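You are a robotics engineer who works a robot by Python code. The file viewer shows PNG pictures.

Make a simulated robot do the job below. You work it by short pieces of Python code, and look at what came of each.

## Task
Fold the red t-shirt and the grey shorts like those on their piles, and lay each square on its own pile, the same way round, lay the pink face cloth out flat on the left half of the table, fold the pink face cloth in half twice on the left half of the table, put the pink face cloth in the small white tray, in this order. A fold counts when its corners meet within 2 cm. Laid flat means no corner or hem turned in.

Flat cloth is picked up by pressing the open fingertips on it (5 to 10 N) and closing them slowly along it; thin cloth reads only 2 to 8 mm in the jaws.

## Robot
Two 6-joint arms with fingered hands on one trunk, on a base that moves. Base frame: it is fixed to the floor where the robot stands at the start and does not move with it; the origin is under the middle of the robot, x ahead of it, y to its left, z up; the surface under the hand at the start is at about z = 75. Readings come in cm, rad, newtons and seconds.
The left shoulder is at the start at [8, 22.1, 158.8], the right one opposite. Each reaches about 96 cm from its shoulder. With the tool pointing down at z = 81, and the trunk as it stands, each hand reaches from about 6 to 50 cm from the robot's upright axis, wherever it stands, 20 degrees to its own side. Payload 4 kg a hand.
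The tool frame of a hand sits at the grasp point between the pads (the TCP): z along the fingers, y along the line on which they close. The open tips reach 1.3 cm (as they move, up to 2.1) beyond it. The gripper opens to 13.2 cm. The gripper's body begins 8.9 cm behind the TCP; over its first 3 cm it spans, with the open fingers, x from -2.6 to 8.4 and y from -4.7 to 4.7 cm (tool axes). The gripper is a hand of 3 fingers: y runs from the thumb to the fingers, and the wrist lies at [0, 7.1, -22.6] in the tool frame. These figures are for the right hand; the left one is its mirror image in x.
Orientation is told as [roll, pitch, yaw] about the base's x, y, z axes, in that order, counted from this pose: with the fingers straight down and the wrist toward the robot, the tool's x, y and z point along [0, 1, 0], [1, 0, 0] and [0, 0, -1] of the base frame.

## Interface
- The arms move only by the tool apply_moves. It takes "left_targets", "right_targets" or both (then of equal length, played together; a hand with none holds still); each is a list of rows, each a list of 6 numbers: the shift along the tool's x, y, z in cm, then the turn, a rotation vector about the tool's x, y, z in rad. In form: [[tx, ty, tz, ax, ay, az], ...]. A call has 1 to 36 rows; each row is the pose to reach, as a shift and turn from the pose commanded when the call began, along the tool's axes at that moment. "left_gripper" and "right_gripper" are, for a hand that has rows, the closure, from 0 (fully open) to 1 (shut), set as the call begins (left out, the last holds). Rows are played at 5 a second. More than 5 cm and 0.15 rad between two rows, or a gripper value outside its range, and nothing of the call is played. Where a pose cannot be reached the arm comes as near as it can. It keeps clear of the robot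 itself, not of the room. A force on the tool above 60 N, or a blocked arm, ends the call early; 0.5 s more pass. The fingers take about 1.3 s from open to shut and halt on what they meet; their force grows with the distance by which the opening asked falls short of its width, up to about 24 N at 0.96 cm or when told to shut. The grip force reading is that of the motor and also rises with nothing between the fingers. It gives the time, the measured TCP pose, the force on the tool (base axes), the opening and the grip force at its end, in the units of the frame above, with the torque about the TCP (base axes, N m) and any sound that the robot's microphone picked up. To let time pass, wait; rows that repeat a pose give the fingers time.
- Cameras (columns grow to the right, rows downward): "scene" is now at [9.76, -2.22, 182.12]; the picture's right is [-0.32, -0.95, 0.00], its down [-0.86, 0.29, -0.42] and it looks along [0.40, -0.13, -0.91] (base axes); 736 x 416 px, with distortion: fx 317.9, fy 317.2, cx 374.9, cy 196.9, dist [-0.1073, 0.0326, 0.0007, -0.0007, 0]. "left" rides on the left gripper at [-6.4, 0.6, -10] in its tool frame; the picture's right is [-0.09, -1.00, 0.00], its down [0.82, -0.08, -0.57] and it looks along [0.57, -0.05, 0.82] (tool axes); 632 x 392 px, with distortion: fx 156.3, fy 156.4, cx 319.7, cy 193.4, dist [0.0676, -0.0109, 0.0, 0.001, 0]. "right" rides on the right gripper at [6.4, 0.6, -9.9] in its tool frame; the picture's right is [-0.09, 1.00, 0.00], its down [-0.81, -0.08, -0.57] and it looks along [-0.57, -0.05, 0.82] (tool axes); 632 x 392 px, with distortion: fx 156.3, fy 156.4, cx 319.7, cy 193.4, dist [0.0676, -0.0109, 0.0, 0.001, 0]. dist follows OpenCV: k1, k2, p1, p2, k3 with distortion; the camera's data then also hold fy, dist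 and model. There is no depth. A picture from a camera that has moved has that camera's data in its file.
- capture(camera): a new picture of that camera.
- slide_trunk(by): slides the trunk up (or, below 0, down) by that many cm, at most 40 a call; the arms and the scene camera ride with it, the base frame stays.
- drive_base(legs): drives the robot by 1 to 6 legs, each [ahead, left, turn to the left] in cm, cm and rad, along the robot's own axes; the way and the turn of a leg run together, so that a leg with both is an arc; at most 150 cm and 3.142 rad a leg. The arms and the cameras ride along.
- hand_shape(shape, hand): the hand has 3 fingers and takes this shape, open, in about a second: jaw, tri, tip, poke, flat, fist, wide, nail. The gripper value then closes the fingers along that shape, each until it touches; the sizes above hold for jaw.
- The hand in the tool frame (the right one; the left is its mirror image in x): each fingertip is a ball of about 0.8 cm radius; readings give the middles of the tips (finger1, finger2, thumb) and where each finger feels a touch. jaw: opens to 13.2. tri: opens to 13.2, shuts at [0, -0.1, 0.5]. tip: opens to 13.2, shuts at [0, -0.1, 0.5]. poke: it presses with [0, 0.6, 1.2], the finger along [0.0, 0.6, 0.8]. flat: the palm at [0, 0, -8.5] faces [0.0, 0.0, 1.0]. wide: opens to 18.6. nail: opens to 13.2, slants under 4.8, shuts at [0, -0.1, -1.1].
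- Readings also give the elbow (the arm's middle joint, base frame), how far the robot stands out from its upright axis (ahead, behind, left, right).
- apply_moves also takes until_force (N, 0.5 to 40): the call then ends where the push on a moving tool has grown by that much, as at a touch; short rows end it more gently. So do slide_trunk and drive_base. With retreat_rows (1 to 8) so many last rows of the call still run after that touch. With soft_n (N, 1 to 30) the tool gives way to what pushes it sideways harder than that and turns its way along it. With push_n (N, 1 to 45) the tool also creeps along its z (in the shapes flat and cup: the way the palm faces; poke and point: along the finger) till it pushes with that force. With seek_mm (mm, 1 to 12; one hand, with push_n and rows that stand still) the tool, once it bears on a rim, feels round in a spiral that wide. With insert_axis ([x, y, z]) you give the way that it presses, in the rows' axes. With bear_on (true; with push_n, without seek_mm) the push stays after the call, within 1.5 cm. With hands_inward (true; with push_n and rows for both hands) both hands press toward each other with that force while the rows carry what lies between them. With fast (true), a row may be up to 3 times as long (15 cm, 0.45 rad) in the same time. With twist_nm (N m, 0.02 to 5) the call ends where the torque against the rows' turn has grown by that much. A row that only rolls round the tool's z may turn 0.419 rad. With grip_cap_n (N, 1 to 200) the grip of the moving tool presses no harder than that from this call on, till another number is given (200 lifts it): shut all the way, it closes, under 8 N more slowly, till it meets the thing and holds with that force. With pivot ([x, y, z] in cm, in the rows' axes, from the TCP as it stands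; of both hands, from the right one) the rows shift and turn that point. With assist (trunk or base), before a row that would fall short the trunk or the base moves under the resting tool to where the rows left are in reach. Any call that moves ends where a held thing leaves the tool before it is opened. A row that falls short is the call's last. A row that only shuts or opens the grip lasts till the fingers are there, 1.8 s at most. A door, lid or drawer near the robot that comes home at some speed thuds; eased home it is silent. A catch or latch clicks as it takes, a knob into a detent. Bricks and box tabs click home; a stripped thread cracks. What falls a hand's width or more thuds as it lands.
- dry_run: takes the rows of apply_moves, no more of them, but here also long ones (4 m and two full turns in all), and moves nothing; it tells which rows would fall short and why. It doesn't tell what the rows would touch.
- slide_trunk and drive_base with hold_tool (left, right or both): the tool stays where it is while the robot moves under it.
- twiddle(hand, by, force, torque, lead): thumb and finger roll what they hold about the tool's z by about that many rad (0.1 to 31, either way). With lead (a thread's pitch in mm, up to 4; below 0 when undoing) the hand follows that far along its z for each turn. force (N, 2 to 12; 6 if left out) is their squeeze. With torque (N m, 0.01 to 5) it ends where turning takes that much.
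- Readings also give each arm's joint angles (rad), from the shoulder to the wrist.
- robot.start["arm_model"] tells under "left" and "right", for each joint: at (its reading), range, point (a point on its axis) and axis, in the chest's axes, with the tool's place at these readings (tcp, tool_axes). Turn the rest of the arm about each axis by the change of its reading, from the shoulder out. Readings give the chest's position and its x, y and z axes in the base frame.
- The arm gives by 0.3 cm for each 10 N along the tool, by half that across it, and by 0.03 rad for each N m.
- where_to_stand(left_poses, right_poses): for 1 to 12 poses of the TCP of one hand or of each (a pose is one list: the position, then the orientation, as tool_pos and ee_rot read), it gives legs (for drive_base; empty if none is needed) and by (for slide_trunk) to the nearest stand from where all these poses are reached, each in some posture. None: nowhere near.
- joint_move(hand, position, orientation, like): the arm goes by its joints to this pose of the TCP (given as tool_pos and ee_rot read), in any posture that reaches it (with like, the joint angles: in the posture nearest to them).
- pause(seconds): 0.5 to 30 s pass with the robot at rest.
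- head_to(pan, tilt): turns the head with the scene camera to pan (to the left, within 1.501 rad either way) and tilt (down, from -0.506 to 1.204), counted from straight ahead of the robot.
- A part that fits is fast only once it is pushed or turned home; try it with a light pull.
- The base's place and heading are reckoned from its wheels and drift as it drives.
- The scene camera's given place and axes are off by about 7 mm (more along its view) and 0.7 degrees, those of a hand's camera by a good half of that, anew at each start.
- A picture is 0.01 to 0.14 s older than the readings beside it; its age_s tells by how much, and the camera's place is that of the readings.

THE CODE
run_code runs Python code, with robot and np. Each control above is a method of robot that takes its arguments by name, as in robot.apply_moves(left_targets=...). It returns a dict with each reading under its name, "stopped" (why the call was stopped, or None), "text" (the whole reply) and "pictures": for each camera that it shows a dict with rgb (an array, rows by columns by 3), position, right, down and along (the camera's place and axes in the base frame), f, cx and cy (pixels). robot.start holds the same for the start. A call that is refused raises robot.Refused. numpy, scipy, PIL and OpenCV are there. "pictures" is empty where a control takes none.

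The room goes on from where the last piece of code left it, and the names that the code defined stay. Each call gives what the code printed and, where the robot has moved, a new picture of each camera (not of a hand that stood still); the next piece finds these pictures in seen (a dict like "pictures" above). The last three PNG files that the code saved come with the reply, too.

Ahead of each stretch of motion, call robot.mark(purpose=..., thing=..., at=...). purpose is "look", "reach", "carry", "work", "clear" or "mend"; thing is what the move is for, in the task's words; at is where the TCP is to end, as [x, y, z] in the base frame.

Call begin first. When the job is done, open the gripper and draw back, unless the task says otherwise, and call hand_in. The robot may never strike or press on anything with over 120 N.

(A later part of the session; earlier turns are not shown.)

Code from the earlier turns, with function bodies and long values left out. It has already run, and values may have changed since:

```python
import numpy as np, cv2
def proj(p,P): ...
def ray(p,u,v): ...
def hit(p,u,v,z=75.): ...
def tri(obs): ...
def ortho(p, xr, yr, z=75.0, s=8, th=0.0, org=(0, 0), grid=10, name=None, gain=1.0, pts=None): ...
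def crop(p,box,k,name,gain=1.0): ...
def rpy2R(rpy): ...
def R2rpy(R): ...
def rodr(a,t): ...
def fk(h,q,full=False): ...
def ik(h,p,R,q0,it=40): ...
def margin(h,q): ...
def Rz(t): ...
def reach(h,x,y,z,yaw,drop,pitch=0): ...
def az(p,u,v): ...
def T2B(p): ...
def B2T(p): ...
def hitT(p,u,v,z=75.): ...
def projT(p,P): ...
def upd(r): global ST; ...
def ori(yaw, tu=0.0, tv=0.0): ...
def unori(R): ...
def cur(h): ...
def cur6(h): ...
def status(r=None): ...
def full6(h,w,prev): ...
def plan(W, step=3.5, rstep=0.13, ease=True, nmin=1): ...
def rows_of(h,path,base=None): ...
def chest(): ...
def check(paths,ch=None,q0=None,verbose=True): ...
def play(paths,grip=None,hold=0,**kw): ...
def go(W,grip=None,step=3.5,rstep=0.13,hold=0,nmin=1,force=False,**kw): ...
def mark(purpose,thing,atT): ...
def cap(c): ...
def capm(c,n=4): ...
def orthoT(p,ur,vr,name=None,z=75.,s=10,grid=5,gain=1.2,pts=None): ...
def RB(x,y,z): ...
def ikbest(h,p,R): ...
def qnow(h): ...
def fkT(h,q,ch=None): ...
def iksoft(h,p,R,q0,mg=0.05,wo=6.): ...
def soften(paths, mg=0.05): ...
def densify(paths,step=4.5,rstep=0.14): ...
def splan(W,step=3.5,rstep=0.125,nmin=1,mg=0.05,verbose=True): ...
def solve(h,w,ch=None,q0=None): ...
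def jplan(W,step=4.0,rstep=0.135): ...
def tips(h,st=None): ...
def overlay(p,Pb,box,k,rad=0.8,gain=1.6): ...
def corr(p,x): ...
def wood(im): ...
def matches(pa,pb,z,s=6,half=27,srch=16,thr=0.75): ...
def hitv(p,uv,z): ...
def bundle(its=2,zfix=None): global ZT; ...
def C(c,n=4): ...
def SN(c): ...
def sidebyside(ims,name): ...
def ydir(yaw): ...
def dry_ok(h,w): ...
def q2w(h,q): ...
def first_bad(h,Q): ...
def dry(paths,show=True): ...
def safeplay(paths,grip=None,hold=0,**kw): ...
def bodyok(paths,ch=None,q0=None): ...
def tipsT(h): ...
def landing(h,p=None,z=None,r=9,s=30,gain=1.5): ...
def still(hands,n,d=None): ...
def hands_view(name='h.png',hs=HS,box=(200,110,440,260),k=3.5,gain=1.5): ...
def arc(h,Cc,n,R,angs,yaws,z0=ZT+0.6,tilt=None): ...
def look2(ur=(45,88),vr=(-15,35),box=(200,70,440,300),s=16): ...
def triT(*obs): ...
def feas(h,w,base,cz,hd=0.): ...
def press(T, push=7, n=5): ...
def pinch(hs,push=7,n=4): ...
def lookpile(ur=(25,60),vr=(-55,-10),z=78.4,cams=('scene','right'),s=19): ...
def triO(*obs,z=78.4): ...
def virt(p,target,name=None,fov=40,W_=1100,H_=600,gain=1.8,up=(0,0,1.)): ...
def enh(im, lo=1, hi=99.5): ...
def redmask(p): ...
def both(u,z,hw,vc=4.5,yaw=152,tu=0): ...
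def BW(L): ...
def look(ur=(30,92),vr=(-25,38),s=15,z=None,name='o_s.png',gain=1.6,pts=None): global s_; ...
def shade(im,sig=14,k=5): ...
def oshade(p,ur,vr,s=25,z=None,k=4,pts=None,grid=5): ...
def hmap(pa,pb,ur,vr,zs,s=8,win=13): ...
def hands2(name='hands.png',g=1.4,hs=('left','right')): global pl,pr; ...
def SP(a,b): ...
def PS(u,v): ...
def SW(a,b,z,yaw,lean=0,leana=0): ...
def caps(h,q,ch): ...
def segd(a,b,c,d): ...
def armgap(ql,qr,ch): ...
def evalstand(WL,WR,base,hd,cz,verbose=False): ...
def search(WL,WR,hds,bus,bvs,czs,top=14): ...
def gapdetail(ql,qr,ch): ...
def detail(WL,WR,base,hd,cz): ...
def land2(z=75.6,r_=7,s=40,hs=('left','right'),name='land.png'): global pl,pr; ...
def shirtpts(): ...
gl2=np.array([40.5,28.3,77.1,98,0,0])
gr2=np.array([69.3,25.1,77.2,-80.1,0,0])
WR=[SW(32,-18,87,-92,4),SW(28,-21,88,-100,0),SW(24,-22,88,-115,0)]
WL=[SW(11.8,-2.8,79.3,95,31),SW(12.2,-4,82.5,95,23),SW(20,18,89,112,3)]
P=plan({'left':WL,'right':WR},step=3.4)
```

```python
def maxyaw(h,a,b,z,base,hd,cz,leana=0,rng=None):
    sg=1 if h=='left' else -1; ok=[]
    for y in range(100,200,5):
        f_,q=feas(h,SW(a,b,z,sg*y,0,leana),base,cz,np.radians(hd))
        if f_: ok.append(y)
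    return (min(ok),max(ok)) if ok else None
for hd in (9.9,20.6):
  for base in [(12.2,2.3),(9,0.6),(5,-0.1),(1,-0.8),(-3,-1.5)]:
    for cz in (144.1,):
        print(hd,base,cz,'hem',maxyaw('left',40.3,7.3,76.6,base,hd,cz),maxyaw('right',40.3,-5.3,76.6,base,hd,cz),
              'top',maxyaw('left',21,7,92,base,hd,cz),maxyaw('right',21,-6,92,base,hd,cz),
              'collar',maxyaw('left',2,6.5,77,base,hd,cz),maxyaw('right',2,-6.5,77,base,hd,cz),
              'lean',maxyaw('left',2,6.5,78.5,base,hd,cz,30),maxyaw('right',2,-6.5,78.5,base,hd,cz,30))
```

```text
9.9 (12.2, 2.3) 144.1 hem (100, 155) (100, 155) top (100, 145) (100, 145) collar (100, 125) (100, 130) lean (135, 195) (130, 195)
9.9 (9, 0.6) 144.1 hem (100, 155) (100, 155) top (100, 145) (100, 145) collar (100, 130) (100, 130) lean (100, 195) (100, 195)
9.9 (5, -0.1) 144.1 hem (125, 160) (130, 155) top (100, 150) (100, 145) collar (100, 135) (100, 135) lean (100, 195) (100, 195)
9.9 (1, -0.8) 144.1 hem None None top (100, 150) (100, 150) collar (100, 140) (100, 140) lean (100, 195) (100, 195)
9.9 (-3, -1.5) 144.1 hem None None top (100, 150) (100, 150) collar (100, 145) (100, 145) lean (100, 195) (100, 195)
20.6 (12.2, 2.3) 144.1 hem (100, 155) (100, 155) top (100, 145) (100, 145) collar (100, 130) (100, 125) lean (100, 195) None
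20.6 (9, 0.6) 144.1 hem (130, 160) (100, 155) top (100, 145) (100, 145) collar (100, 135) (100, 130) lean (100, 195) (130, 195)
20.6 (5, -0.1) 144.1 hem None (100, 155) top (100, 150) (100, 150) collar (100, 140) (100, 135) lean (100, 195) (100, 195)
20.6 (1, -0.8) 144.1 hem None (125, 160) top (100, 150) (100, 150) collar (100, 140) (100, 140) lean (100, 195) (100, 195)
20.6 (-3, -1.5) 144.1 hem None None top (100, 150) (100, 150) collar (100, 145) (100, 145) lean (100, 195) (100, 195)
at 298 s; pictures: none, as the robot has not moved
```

```python
WL=[SW(40.4,6.8,76.6,153,-6),SW(36,6.6,81.5,150,-6),SW(29,6.3,88,146,-5),SW(21.5,6.0,92.5,143,-4),SW(14,5.8,87.5,140,-3),SW(7,5.6,81.8,137,-2),SW(2.8,5.5,78.3,134,0)]
WR=[SW(40.2,-5.0,76.6,-153,6),SW(36,-5.3,81.5,-150,6),SW(29,-5.6,88,-146,5),SW(21.5,-6.0,92.5,-143,4),SW(14,-6.2,87.5,-140,3),SW(7,-6.4,81.8,-137,2),SW(2.8,-6.5,78.3,-134,0)]
for base,cz in [((5.5,0),144.1),((5.5,0),141),((3,-0.4),140)]:
    print(base,cz); detail(WL,WR,base,9.9,cz)
```

```text
(5.5, 0) 144.1
left [[-0.18  0.56  0.66  0.5  -0.57  2.55]
 [-0.2   0.33  1.17  0.39 -0.84  2.69]
 [-0.23  0.14  1.63  0.33 -1.09  2.76]
 [-0.29 -0.02  1.95  0.29 -1.25  2.81]
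 [-0.37 -0.23  2.01  0.28 -1.1   2.79]
 [-0.49 -0.39  1.97  0.25 -0.9   2.81]
 [-0.61 -0.46  1.92  0.18 -0.78  2.86]]
right [[-0.21  0.57  0.64  0.48 -0.55  2.59]
 [-0.22  0.34  1.16  0.38 -0.82  2.71]
 [-0.24  0.14  1.62  0.33 -1.09  2.77]
 [-0.28 -0.03  1.95  0.3  -1.25  2.81]
 [-0.35 -0.23  2.01  0.29 -1.1   2.77]
 [-0.45 -0.4   1.98  0.28 -0.9   2.75]
 [-0.55 -0.48  1.93  0.23 -0.78  2.78]]
[(4.1, 'body', 'body'), (6.0, 'wrist', 'body')]
[(4.2, 'body', 'body'), (6.0, 'body', 'thumb')]
[(3.9, 'body', 'body'), (5.5, 'body', 'thumb')]
[(3.7, 'body', 'body'), (5.1, 'thumb', 'body')]
[(3.3, 'body', 'body'), (4.7, 'thumb', 'body')]
[(3.0, 'body', 'body'), (4.2, 'body', 'thumb')]
[(2.4, 'body', 'body'), (3.4, 'thumb', 'thumb')]
(5.5, 0) 141
left [[-0.18  0.5   0.86  0.42 -0.69  2.66]
 [-0.2   0.32  1.28  0.36 -0.93  2.73]
 [-0.23  0.15  1.7   0.32 -1.17  2.79]
 [-0.29  0.    2.02  0.28 -1.34  2.84]
 [-0.37 -0.21  2.09  0.26 -1.19  2.82]
 [-0.49 -0.39  2.06  0.23 -0.98  2.83]
 [-0.61 -0.47  2.02  0.17 -0.87  2.88]]
right [[-0.21  0.5   0.85  0.4  -0.68  2.69]
 [-0.22  0.33  1.27  0.35 -0.92  2.75]
 [-0.24  0.15  1.7   0.32 -1.17  2.8 ]
 [-0.28 -0.    2.02  0.29 -1.34  2.83]
 [-0.35 -0.22  2.09  0.28 -1.19  2.8 ]
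 [-0.45 -0.41  2.07  0.27 -0.99  2.78]
 [-0.55 -0.49  2.03  0.21 -0.87  2.81]]
[(4.1, 'body', 'body'), (6.0, 'wrist', 'body')]
[(4.2, 'body', 'body'), (6.0, 'thumb', 'body')]
[(3.9, 'body', 'body'), (5.5, 'body', 'thumb')]
[(3.6, 'body', 'body'), (5.1, 'thumb', 'body')]
[(3.3, 'body', 'body'), (4.7, 'thumb', 'body')]
[(3.0, 'body', 'body'), (4.2, 'body', 'thumb')]
[(2.4, 'body', 'body'), (3.4, 'thumb', 'thumb')]
(3, -0.4) 140
left [[-0.18  0.6   0.72  0.44 -0.66  2.62]
 [-0.19  0.4   1.19  0.37 -0.92  2.72]
 [-0.22  0.22  1.64  0.33 -1.19  2.78]
 [-0.27  0.07  1.97  0.29 -1.36  2.83]
 [-0.34 -0.14  2.05  0.28 -1.23  2.8 ]
 [-0.45 -0.33  2.05  0.26 -1.04  2.79]
 [-0.54 -0.42  2.01  0.21 -0.93  2.82]]
right [[-0.2   0.6   0.71  0.43 -0.65  2.65]
 [-0.21  0.4   1.19  0.36 -0.91  2.74]
 [-0.23  0.22  1.64  0.32 -1.18  2.79]
 [-0.26  0.07  1.97  0.3  -1.36  2.82]
 [-0.32 -0.15  2.06  0.3  -1.24  2.78]
 [-0.4  -0.35  2.06  0.29 -1.05  2.74]
 [-0.49 -0.44  2.02  0.25 -0.93  2.75]]
[(4.1, 'body', 'body'), (6.0, 'wrist', 'body')]
[(4.2, 'body', 'body'), (6.0, 'thumb', 'body')]
[(3.9, 'body', 'body'), (5.5, 'body', 'thumb')]
[(3.6, 'body', 'body'), (5.1, 'thumb', 'body')]
[(3.3, 'body', 'body'), (4.7, 'thumb', 'body')]
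[(3.0, 'body', 'body'), (4.2, 'thumb', 'body')]
[(2.4, 'body', 'body'), (3.4, 'thumb', 'thumb')]
at 298 s; pictures: none, as the robot has not moved
```

```python
def drive_to(u,v,hd_deg):
    c,Rc=chest(); h0=np.arctan2(Rc[1,0],Rc[0,0]); dh=np.radians(hd_deg)-h0
    d=np.array([u-c[0],v-c[1]]); hm=h0+dh/2
    k=(dh/2)/np.sin(dh/2) if abs(dh)>1e-3 else 1
    leg=[k*float(d@[np.cos(hm),np.sin(hm)]),k*float(d@[-np.sin(hm),np.cos(hm)]),float(dh)]
    print('leg',np.round(leg,3))
    return upd(robot.drive_base(legs=[leg]))
gl=SW(40.3,6.8,80.8,153,-6); gr=SW(40.2,-5.0,80.8,-153,6)
mark('reach','red t-shirt',gl[:3])
r=drive_to(5.5,0,9.9); status()
P=plan({'left':[gl+[-5,1,4,-8,0,0],gl],'right':[gr+[-5,-5,4,8,0,0],gr]},step=4.0); check(P); print(bodyok(P))
r=safeplay(P,grip={'left':0.77,'right':0.77}); status()
land2(z=76.0)
hands2()
```

```text
leg [-7.117 -0.388 -0.183]
t 299.9 stopped None base [ 5.2 -0. ] -0.116 chest z 144.18
  left [ 45.7  16.3  89.2 111.3  -0.2   2.9] F [-0.4 -0.3 -0.1] w 2.75 gf 0.1 q [-0.21 -0.11  1.95  0.58 -1.54  2.05]
  right [  49.   -23.6   87.8 -115.5   -0.    -0.2] F [ 0.4 -0.7 -0.7] w 2.45 gf 0.0 q [ 0.49 -0.2   2.    0.69 -1.66  1.81]
 chk left n 12 err 0.02 margin [1.67 1.06 0.62 2.27 0.48 0.31] maxdq [0.03 0.07 0.16 0.04 0.1  0.07] |q5|min 0.73 elbow zmin 107 qend [-0.18  0.48  0.93  0.39 -0.73  2.69]
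 chk right n 12 err 0.00 margin [1.43 0.97 0.58 2.17 0.37 0.29] maxdq [0.09 0.09 0.18 0.05 0.12 0.1 ] |q5|min 0.72 elbow zmin 107 qend [-0.21  0.49  0.9   0.38 -0.72  2.72]
True
t 303.4 stopped None base [ 5.2 -0. ] -0.116 chest z 144.05
  left [ 70.4  18.3  80.7 162.6   1.2  -6.1] F [-1.   0.6 -0.2] w 3.06 gf 0.0 q [-0.18  0.47  0.93  0.41 -0.73  2.67]
  right [  72.6    6.5   81.  -142.9   -0.7    5.8] F [-0.6  0.3  0. ] w 3.05 gf 0.0 q [-0.22  0.48  0.92  0.38 -0.71  2.71]
at 303 s; pictures: scene, right, left, land.png, hands.png
```

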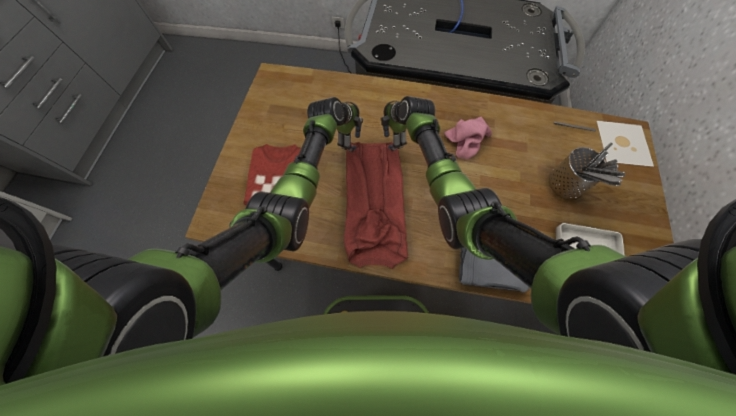

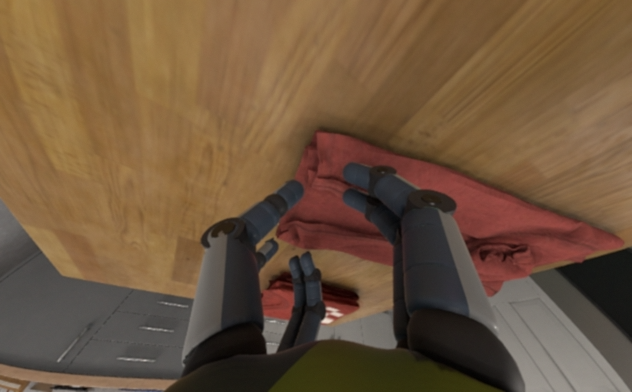

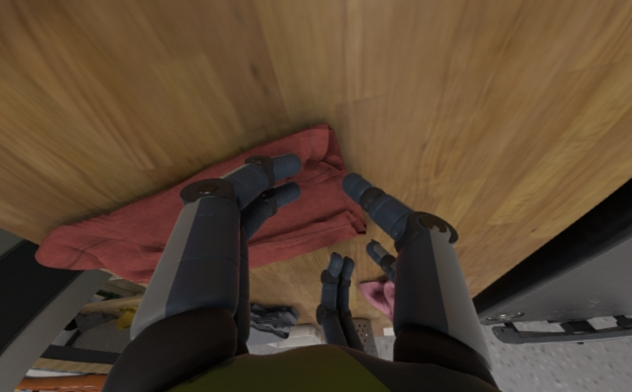

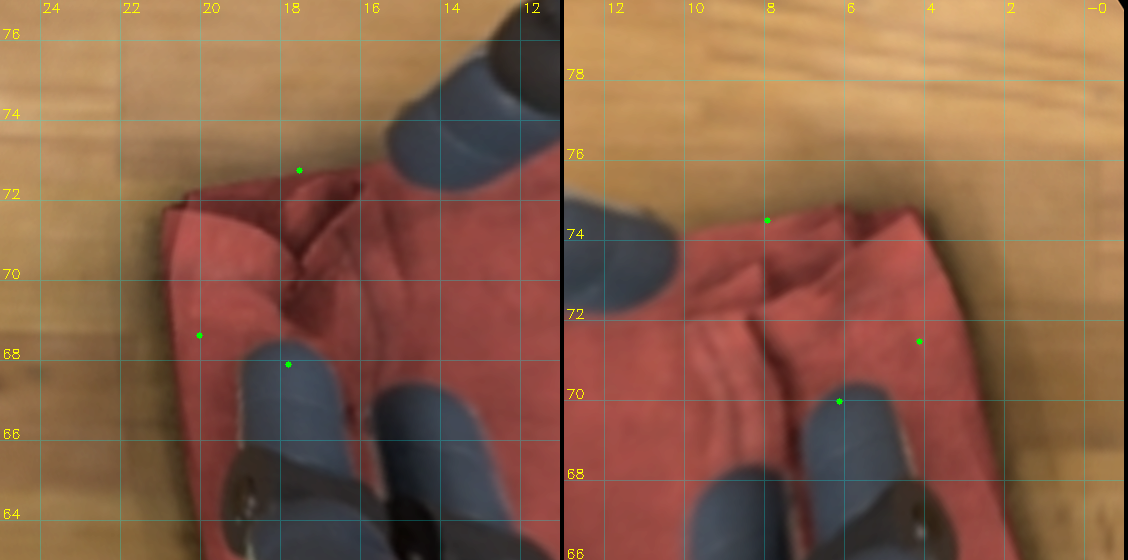

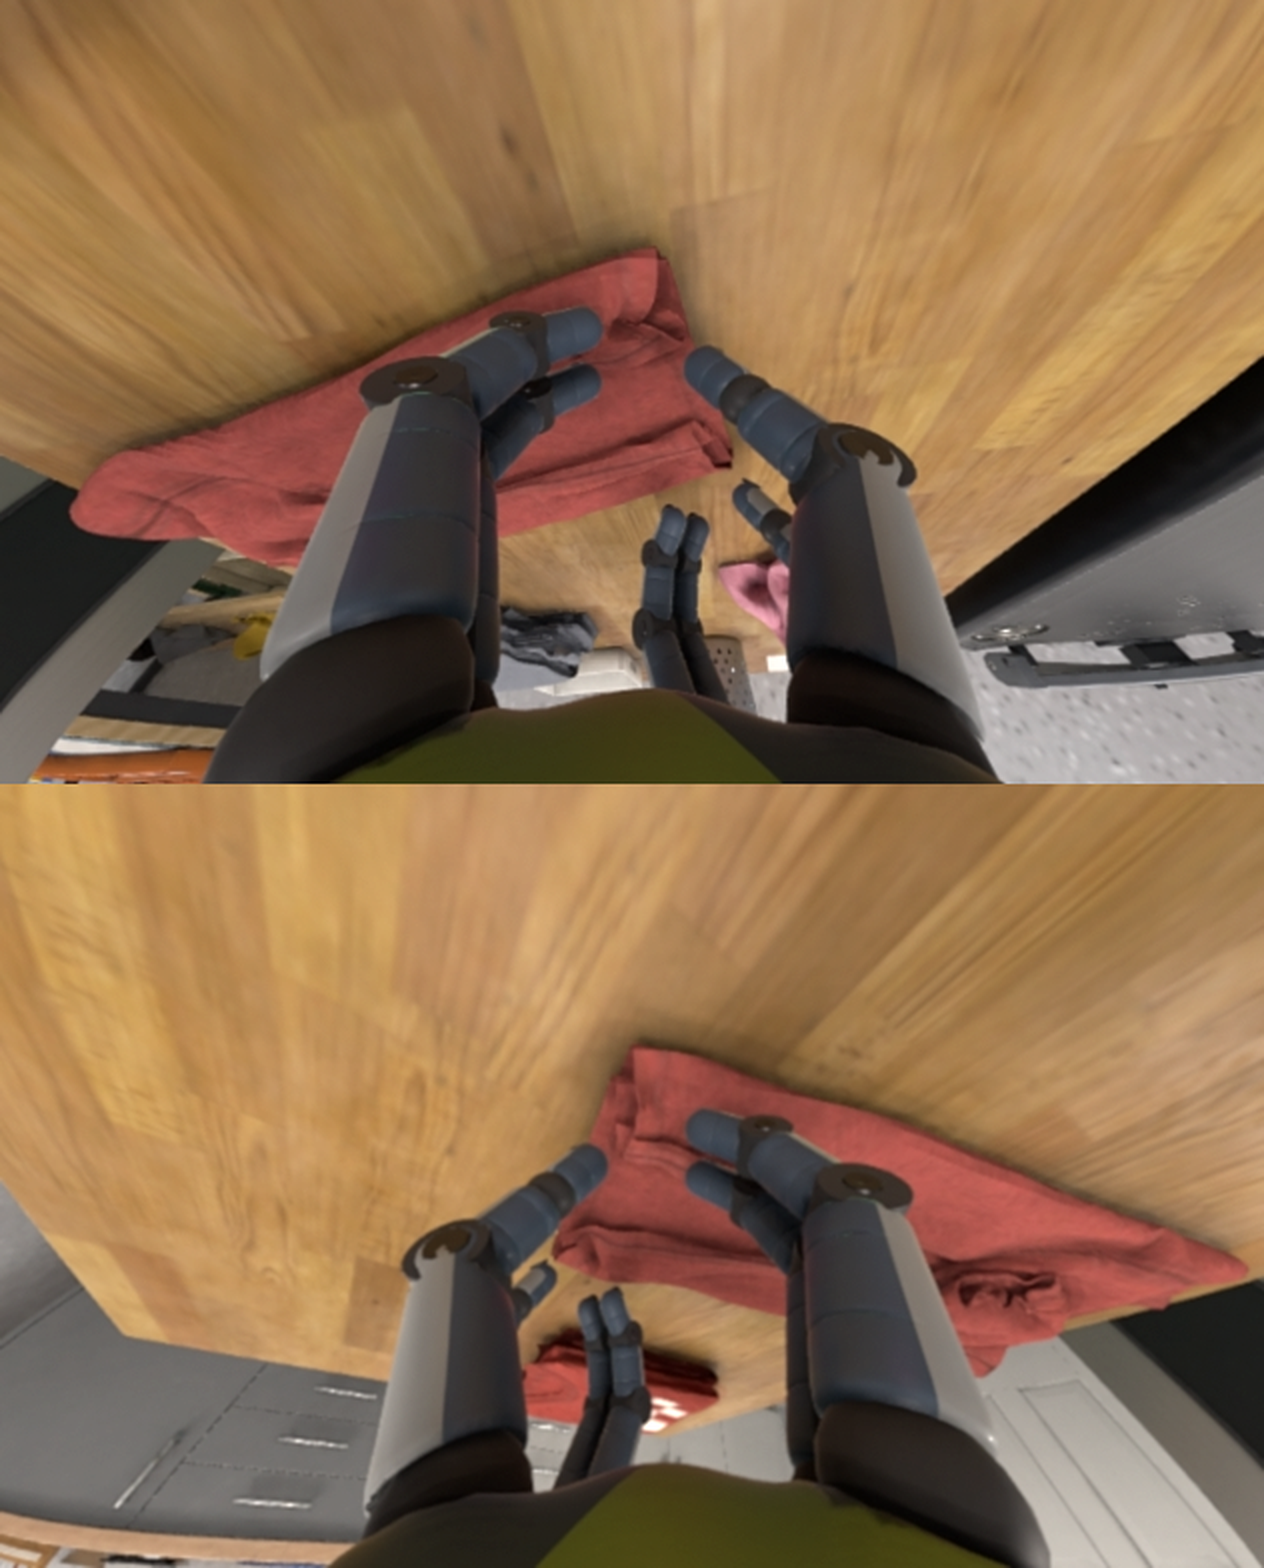

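```python
gl2=SW(40.95,6.7,77.4,153,-6); gr2=SW(40.95,-4.9,77.4,-153,6)
P=plan({'left':[gl2],'right':[gr2]},step=2.0); check(P); r=safeplay(P,grip={'left':0.73,'right':0.73})
r=press({'left':gl2,'right':gr2},push=7,n=4); status()
r=pinch(['left','right'],push=7); status()
print(PS(*cur6('left')[:2]),PS(*cur6('right')[:2]))
mark('work','red t-shirt',SW(36,0.6,82,90)[:3])
P=plan({'left':[SW(39.5,6.7,79,152,-6),SW(36.3,6.6,82,150,-6)],'right':[SW(39.5,-5.0,79,-152,6),SW(36.3,-5.2,82,-150,6)]},step=2.0); check(P); r=safeplay(P); status()
hands2(); look((28,82),(-25,45),16,pts=shirtpts())
```

```text
chk left n 2 err 0.01 margin [1.69 1.62 0.67 2.39 1.33 0.36] maxdq [0.   0.05 0.13 0.04 0.07 0.05] |q5|min 0.60 elbow zmin 113 qend [-0.18  0.55  0.71  0.47 -0.6   2.59]
 chk right n 2 err 0.01 margin [1.65 1.59 0.63 2.4  1.35 0.33] maxdq [0.   0.05 0.15 0.06 0.08 0.07] |q5|min 0.57 elbow zmin 113 qend [-0.22  0.57  0.66  0.47 -0.57  2.61]
t 306.8 stopped None base [ 5.2 -0. ] -0.116 chest z 144.24
  left [ 71.1  18.2  76.9 162.9   0.7  -6. ] F [-1.9  1.3  7.9] w 3.54 gf 0.1 q [-0.18  0.59  0.61  0.52 -0.55  2.53]
  right [  73.2    7.    76.8 -142.9   -1.     5.7] F [-1.3 -1.2  8.4] w 3.64 gf 0.0 q [-0.22  0.63  0.53  0.52 -0.5   2.54]
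after slow close {'left': 0.0, 'right': 0.01}
t 309.3 stopped None base [ 5.2 -0. ] -0.116 chest z 144.08
  left [ 71.2  18.1  76.9 162.8   1.   -6.2] F [-0.2  0.5  6.3] w 0.0 gf 24.4 q [-0.18  0.59  0.61  0.53 -0.55  2.53]
  right [  73.5    7.2   76.8 -142.8   -0.8    6. ] F [-0.8 -0.4  6.6] w 0.01 gf 23.3 q [-0.22  0.63  0.52  0.53 -0.49  2.53]
[41.06874619  6.60620892] [41.45287346 -4.56189057]
 chk left n 6 err 0.01 margin [1.67 1.49 0.67 2.38 1.16 0.31] maxdq [0.   0.06 0.13 0.04 0.07 0.05] |q5|min 0.55 elbow zmin 110 qend [-0.2   0.34  1.18  0.38 -0.85  2.7 ]
 chk right n 6 err 0.01 margin [1.65 1.5  0.6  2.38 1.17 0.29] maxdq [0.   0.07 0.16 0.05 0.08 0.06] |q5|min 0.49 elbow zmin 110 qend [-0.22  0.35  1.16  0.38 -0.84  2.71]
t 311.2 stopped None base [ 5.2 -0. ] -0.116 chest z 144.12
  left [ 66.5  17.3  81.7 160.2   1.1  -5.7] F [-0.8  0.2  0.2] w 0.0 gf 24.4 q [-0.2   0.33  1.18  0.38 -0.83  2.7 ]
  right [  68.1    5.3   81.4 -140.4   -1.1    6. ] F [ 0.4 -0.6 -0.4] w 0.01 gf 24.3 q [-0.22  0.33  1.17  0.38 -0.82  2.7 ]
at 314 s; pictures: scene, right, left, hands.png, o_s.png
```

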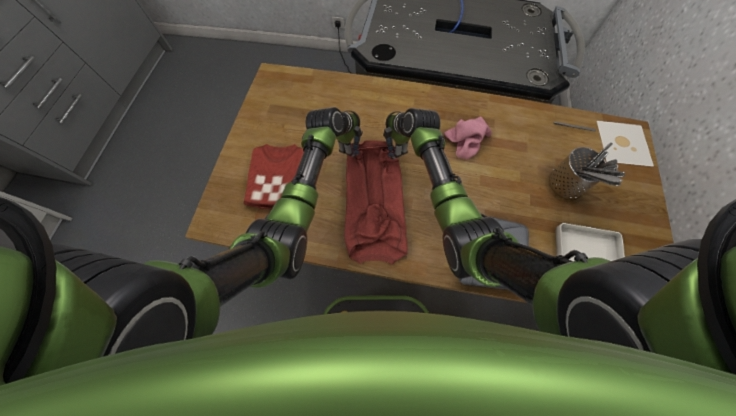

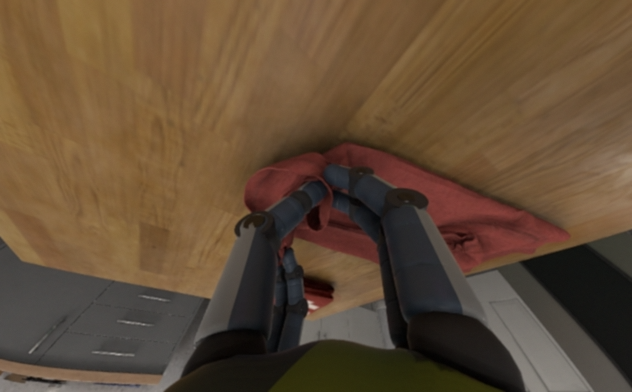

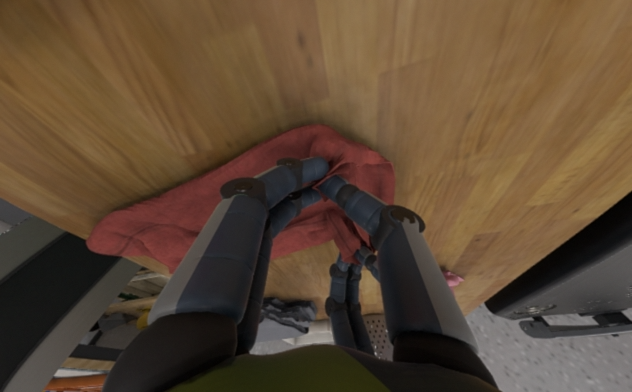

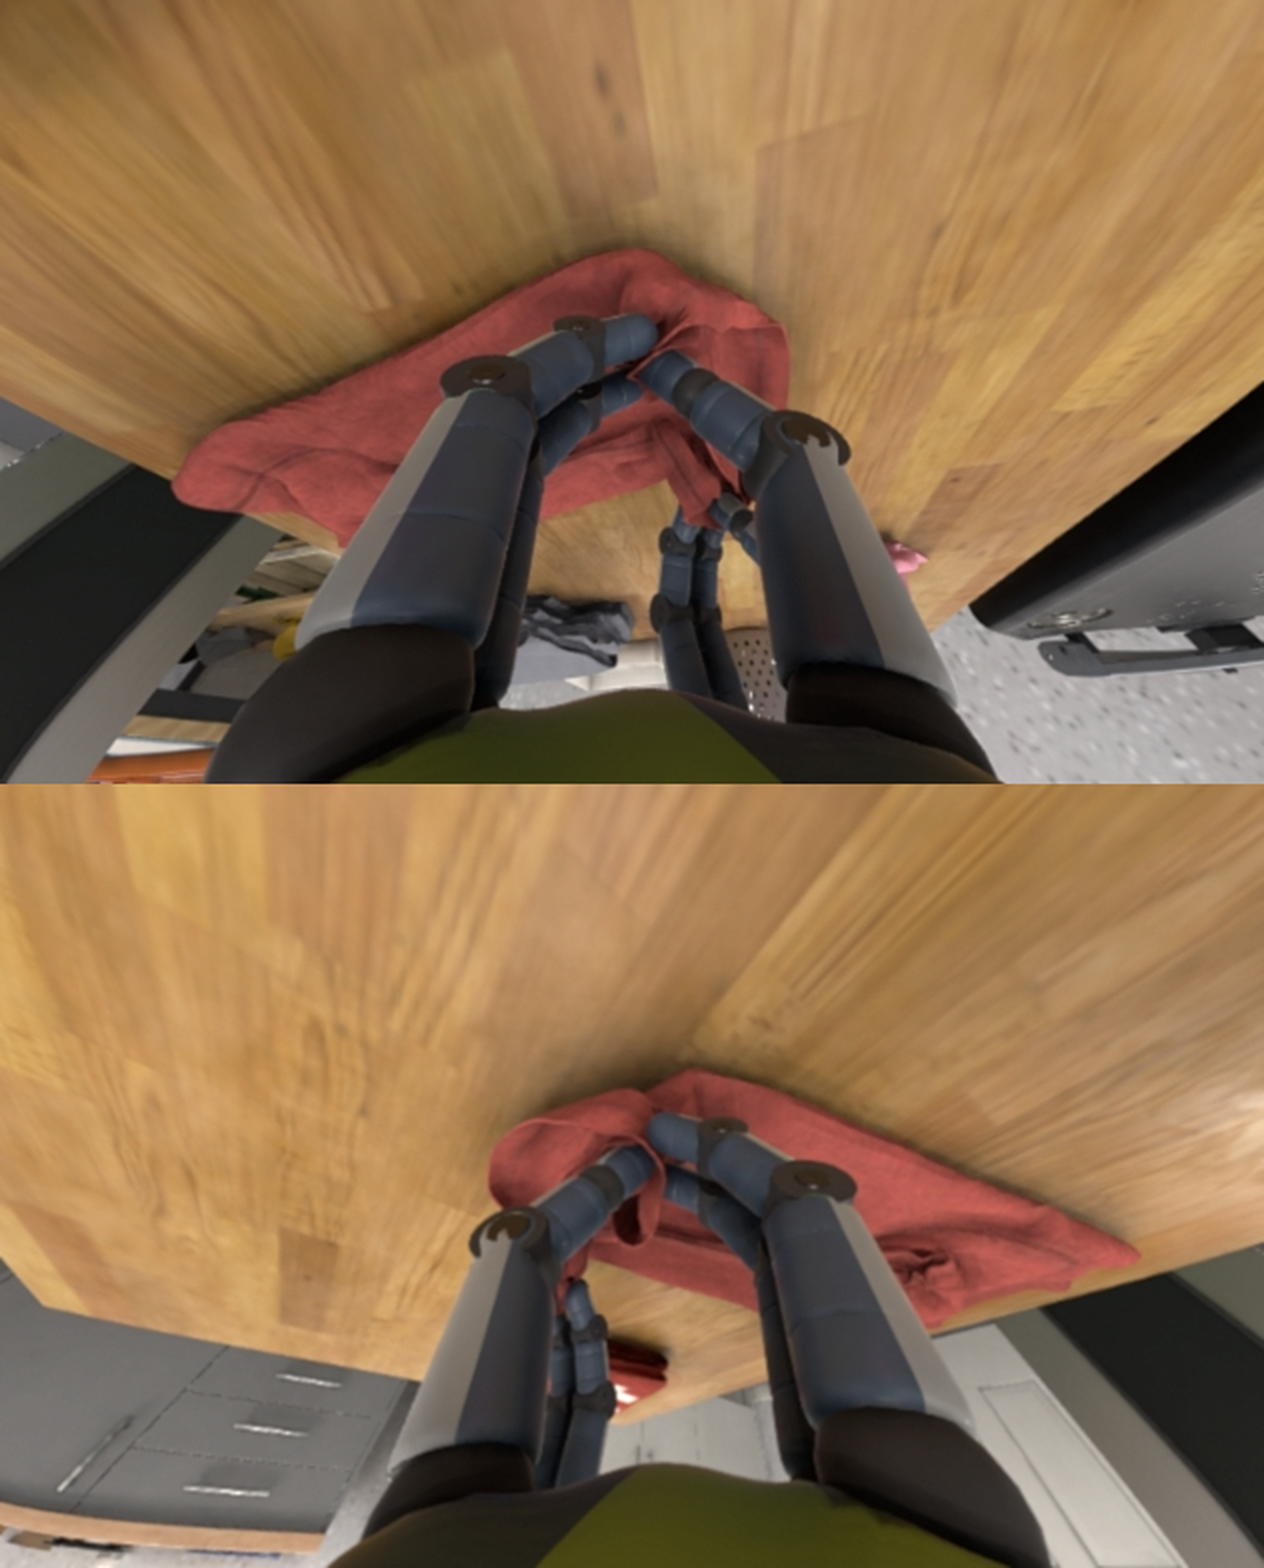

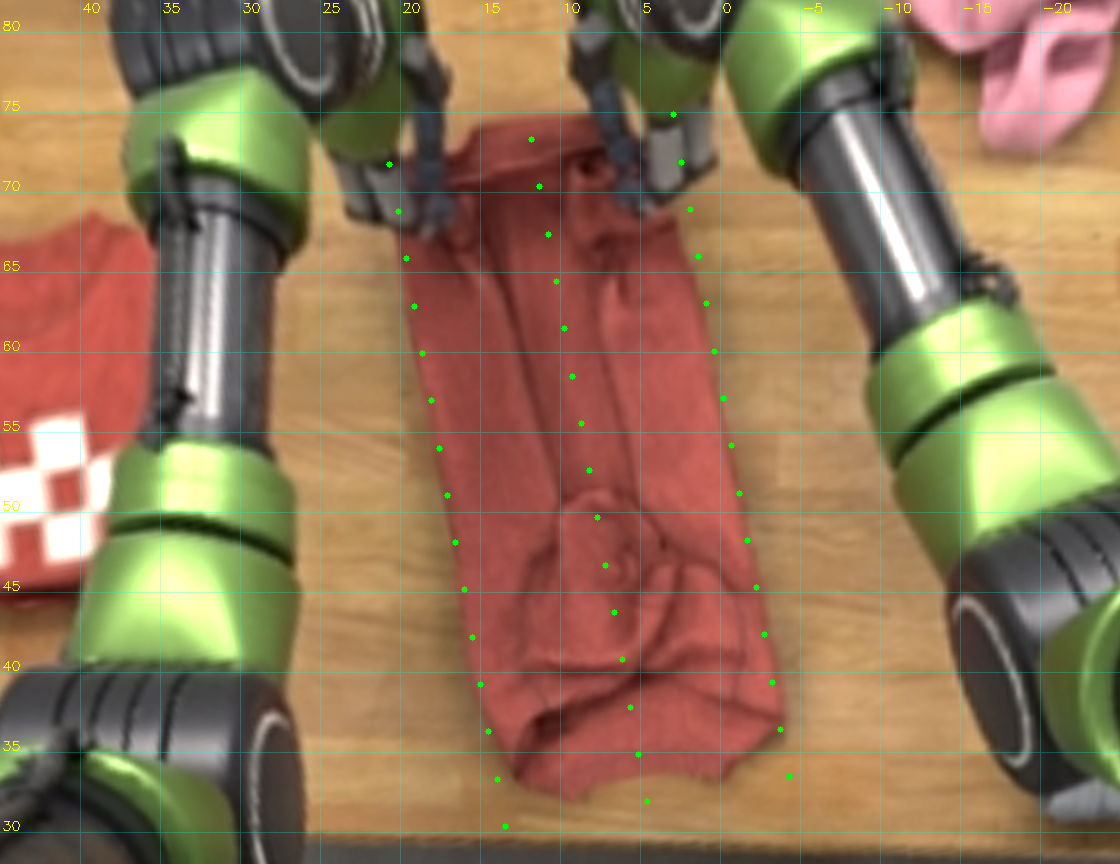

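```python
s_=C('scene',10); pr=C('right',10); pl=C('left',10)
crop(pr,(220,120,400,280),6,'a.png',gain=1.7)
crop(pl,(240,110,420,290),6,'c.png',gain=1.7)
virt(s_,[68,11,79],'b.png',fov=16,W_=1000,H_=700)
```

```text
at 314 s; pictures: a.png, c.png, b.png
```

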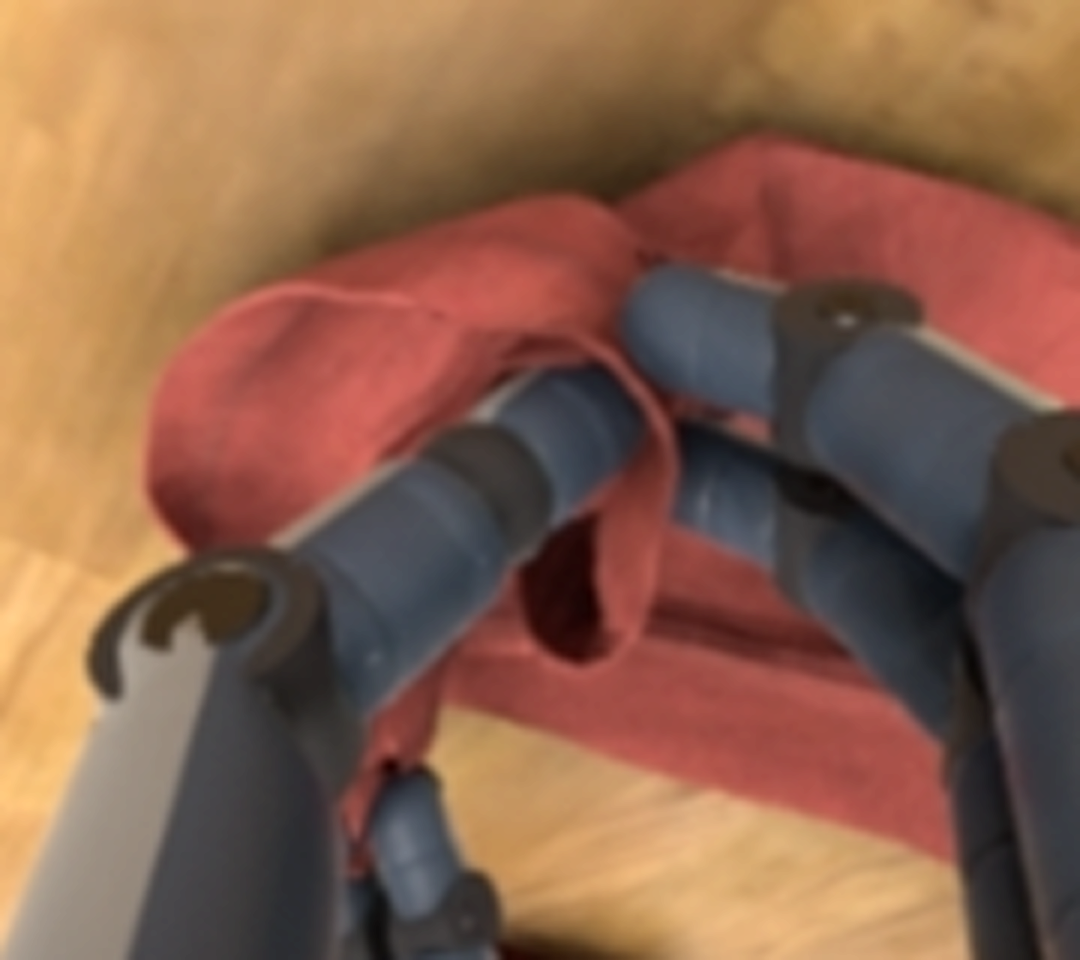

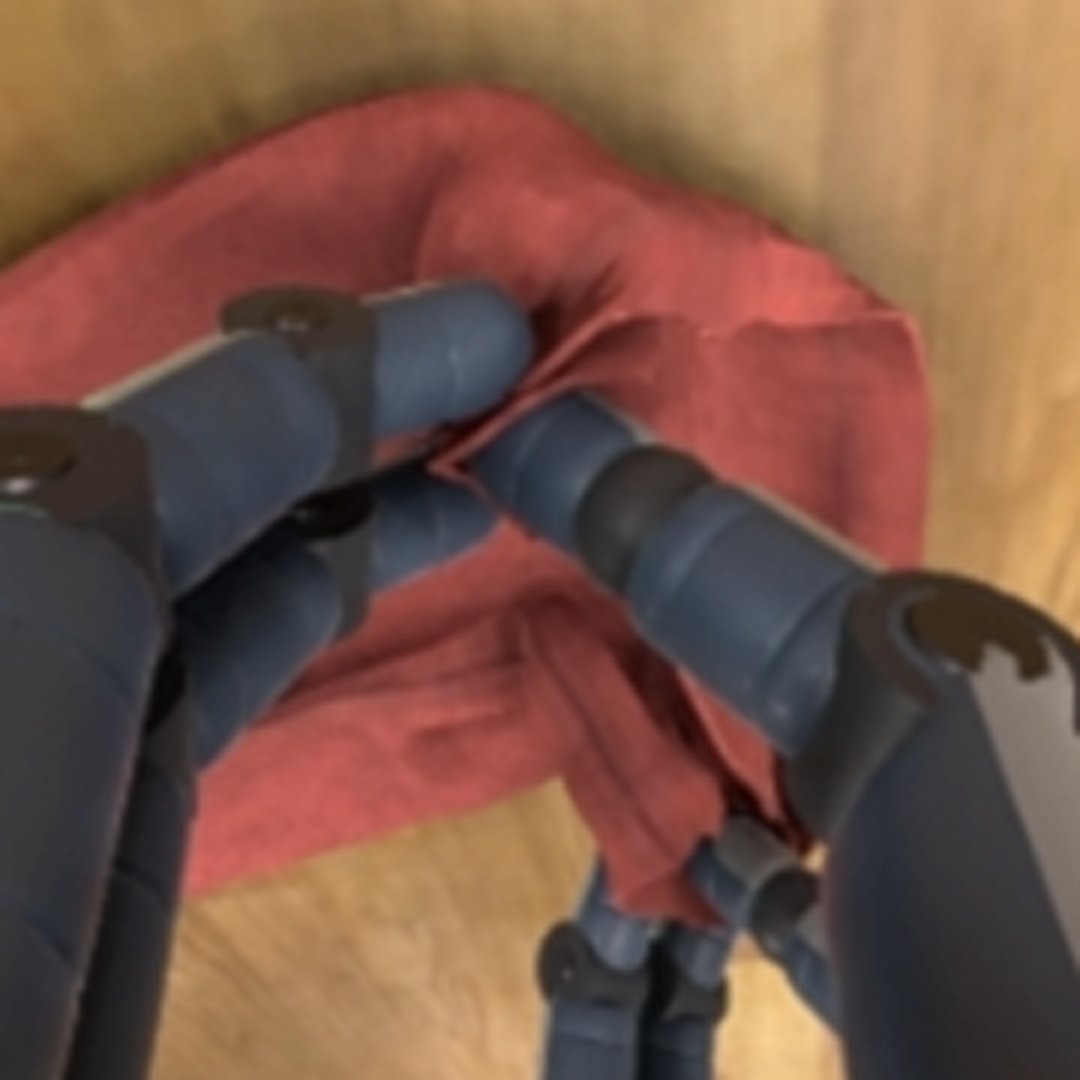

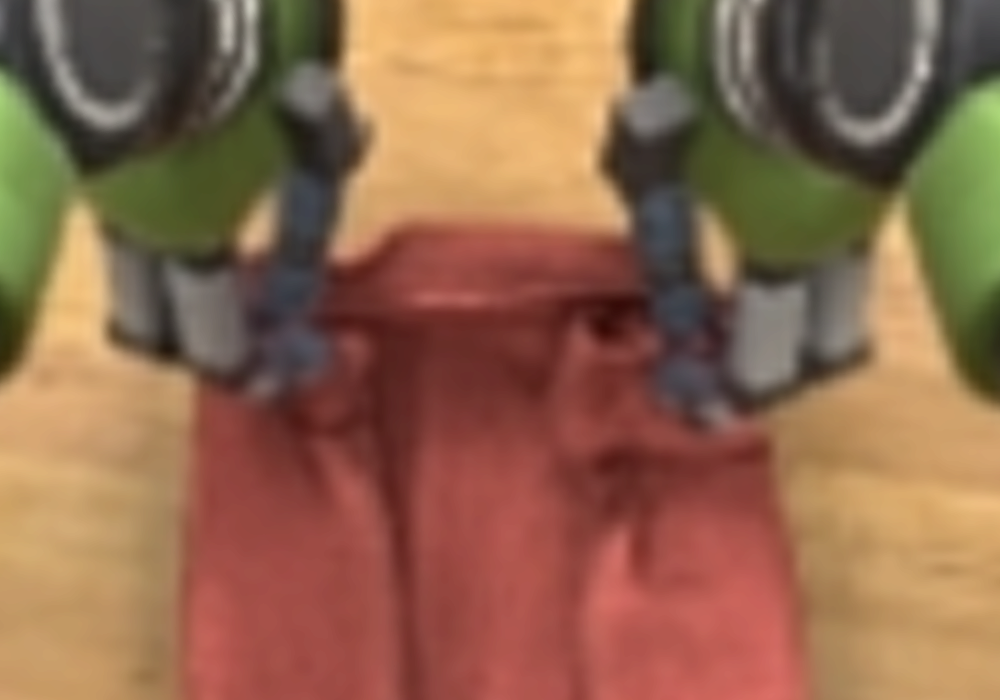

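```python
WL=[SW(30,6.5,88,146,-5),SW(22.5,6.3,92.3,143,-4),SW(15,6.1,87.8,140,-3),SW(8,5.9,82.3,137,-2),SW(3.8,5.8,78.8,134,0)]
WR=[SW(30,-5.5,88,-146,5),SW(22.5,-5.8,92.3,-143,4),SW(15,-6.0,87.8,-140,3),SW(8,-6.2,82.3,-137,2),SW(3.8,-6.3,78.8,-134,0)]
P=plan({'left':WL,'right':WR},step=2.8); check(P); print(bodyok(P))
mark('work','red t-shirt',SW(3.8,0,78.8,90)[:3])
r=safeplay(P); status()
hands2(); look((25,82),(-25,45),16,pts=shirtpts())
```

```text
chk left n 17 err 0.01 margin [1.3  0.71 0.57 2.49 0.77 0.18] maxdq [0.05 0.06 0.12 0.02 0.07 0.02] |q5|min 0.81 elbow zmin 106 qend [-0.57 -0.44  1.92  0.2  -0.81  2.82]
 chk right n 17 err 0.01 margin [1.34 0.7  0.57 2.49 0.77 0.21] maxdq [0.04 0.07 0.12 0.02 0.07 0.02] |q5|min 0.81 elbow zmin 106 qend [-0.53 -0.45  1.93  0.25 -0.81  2.76]
True
t 318.9 stopped None base [ 5.2 -0. ] -0.116 chest z 144.11
  left [ 34.4  10.7  78.9 143.8  -0.    0. ] F [-0.   0.7  0.7] w 0.0 gf 24.0 q [-0.57 -0.44  1.92  0.21 -0.8   2.82]
  right [  36.9   -1.    79.1 -123.9    0.2    0.3] F [ 0.7 -0.2 -0.2] w 0.01 gf 24.2 q [-0.53 -0.45  1.92  0.25 -0.8   2.75]
at 319 s; pictures: scene, right, left, hands.png, o_s.png
```

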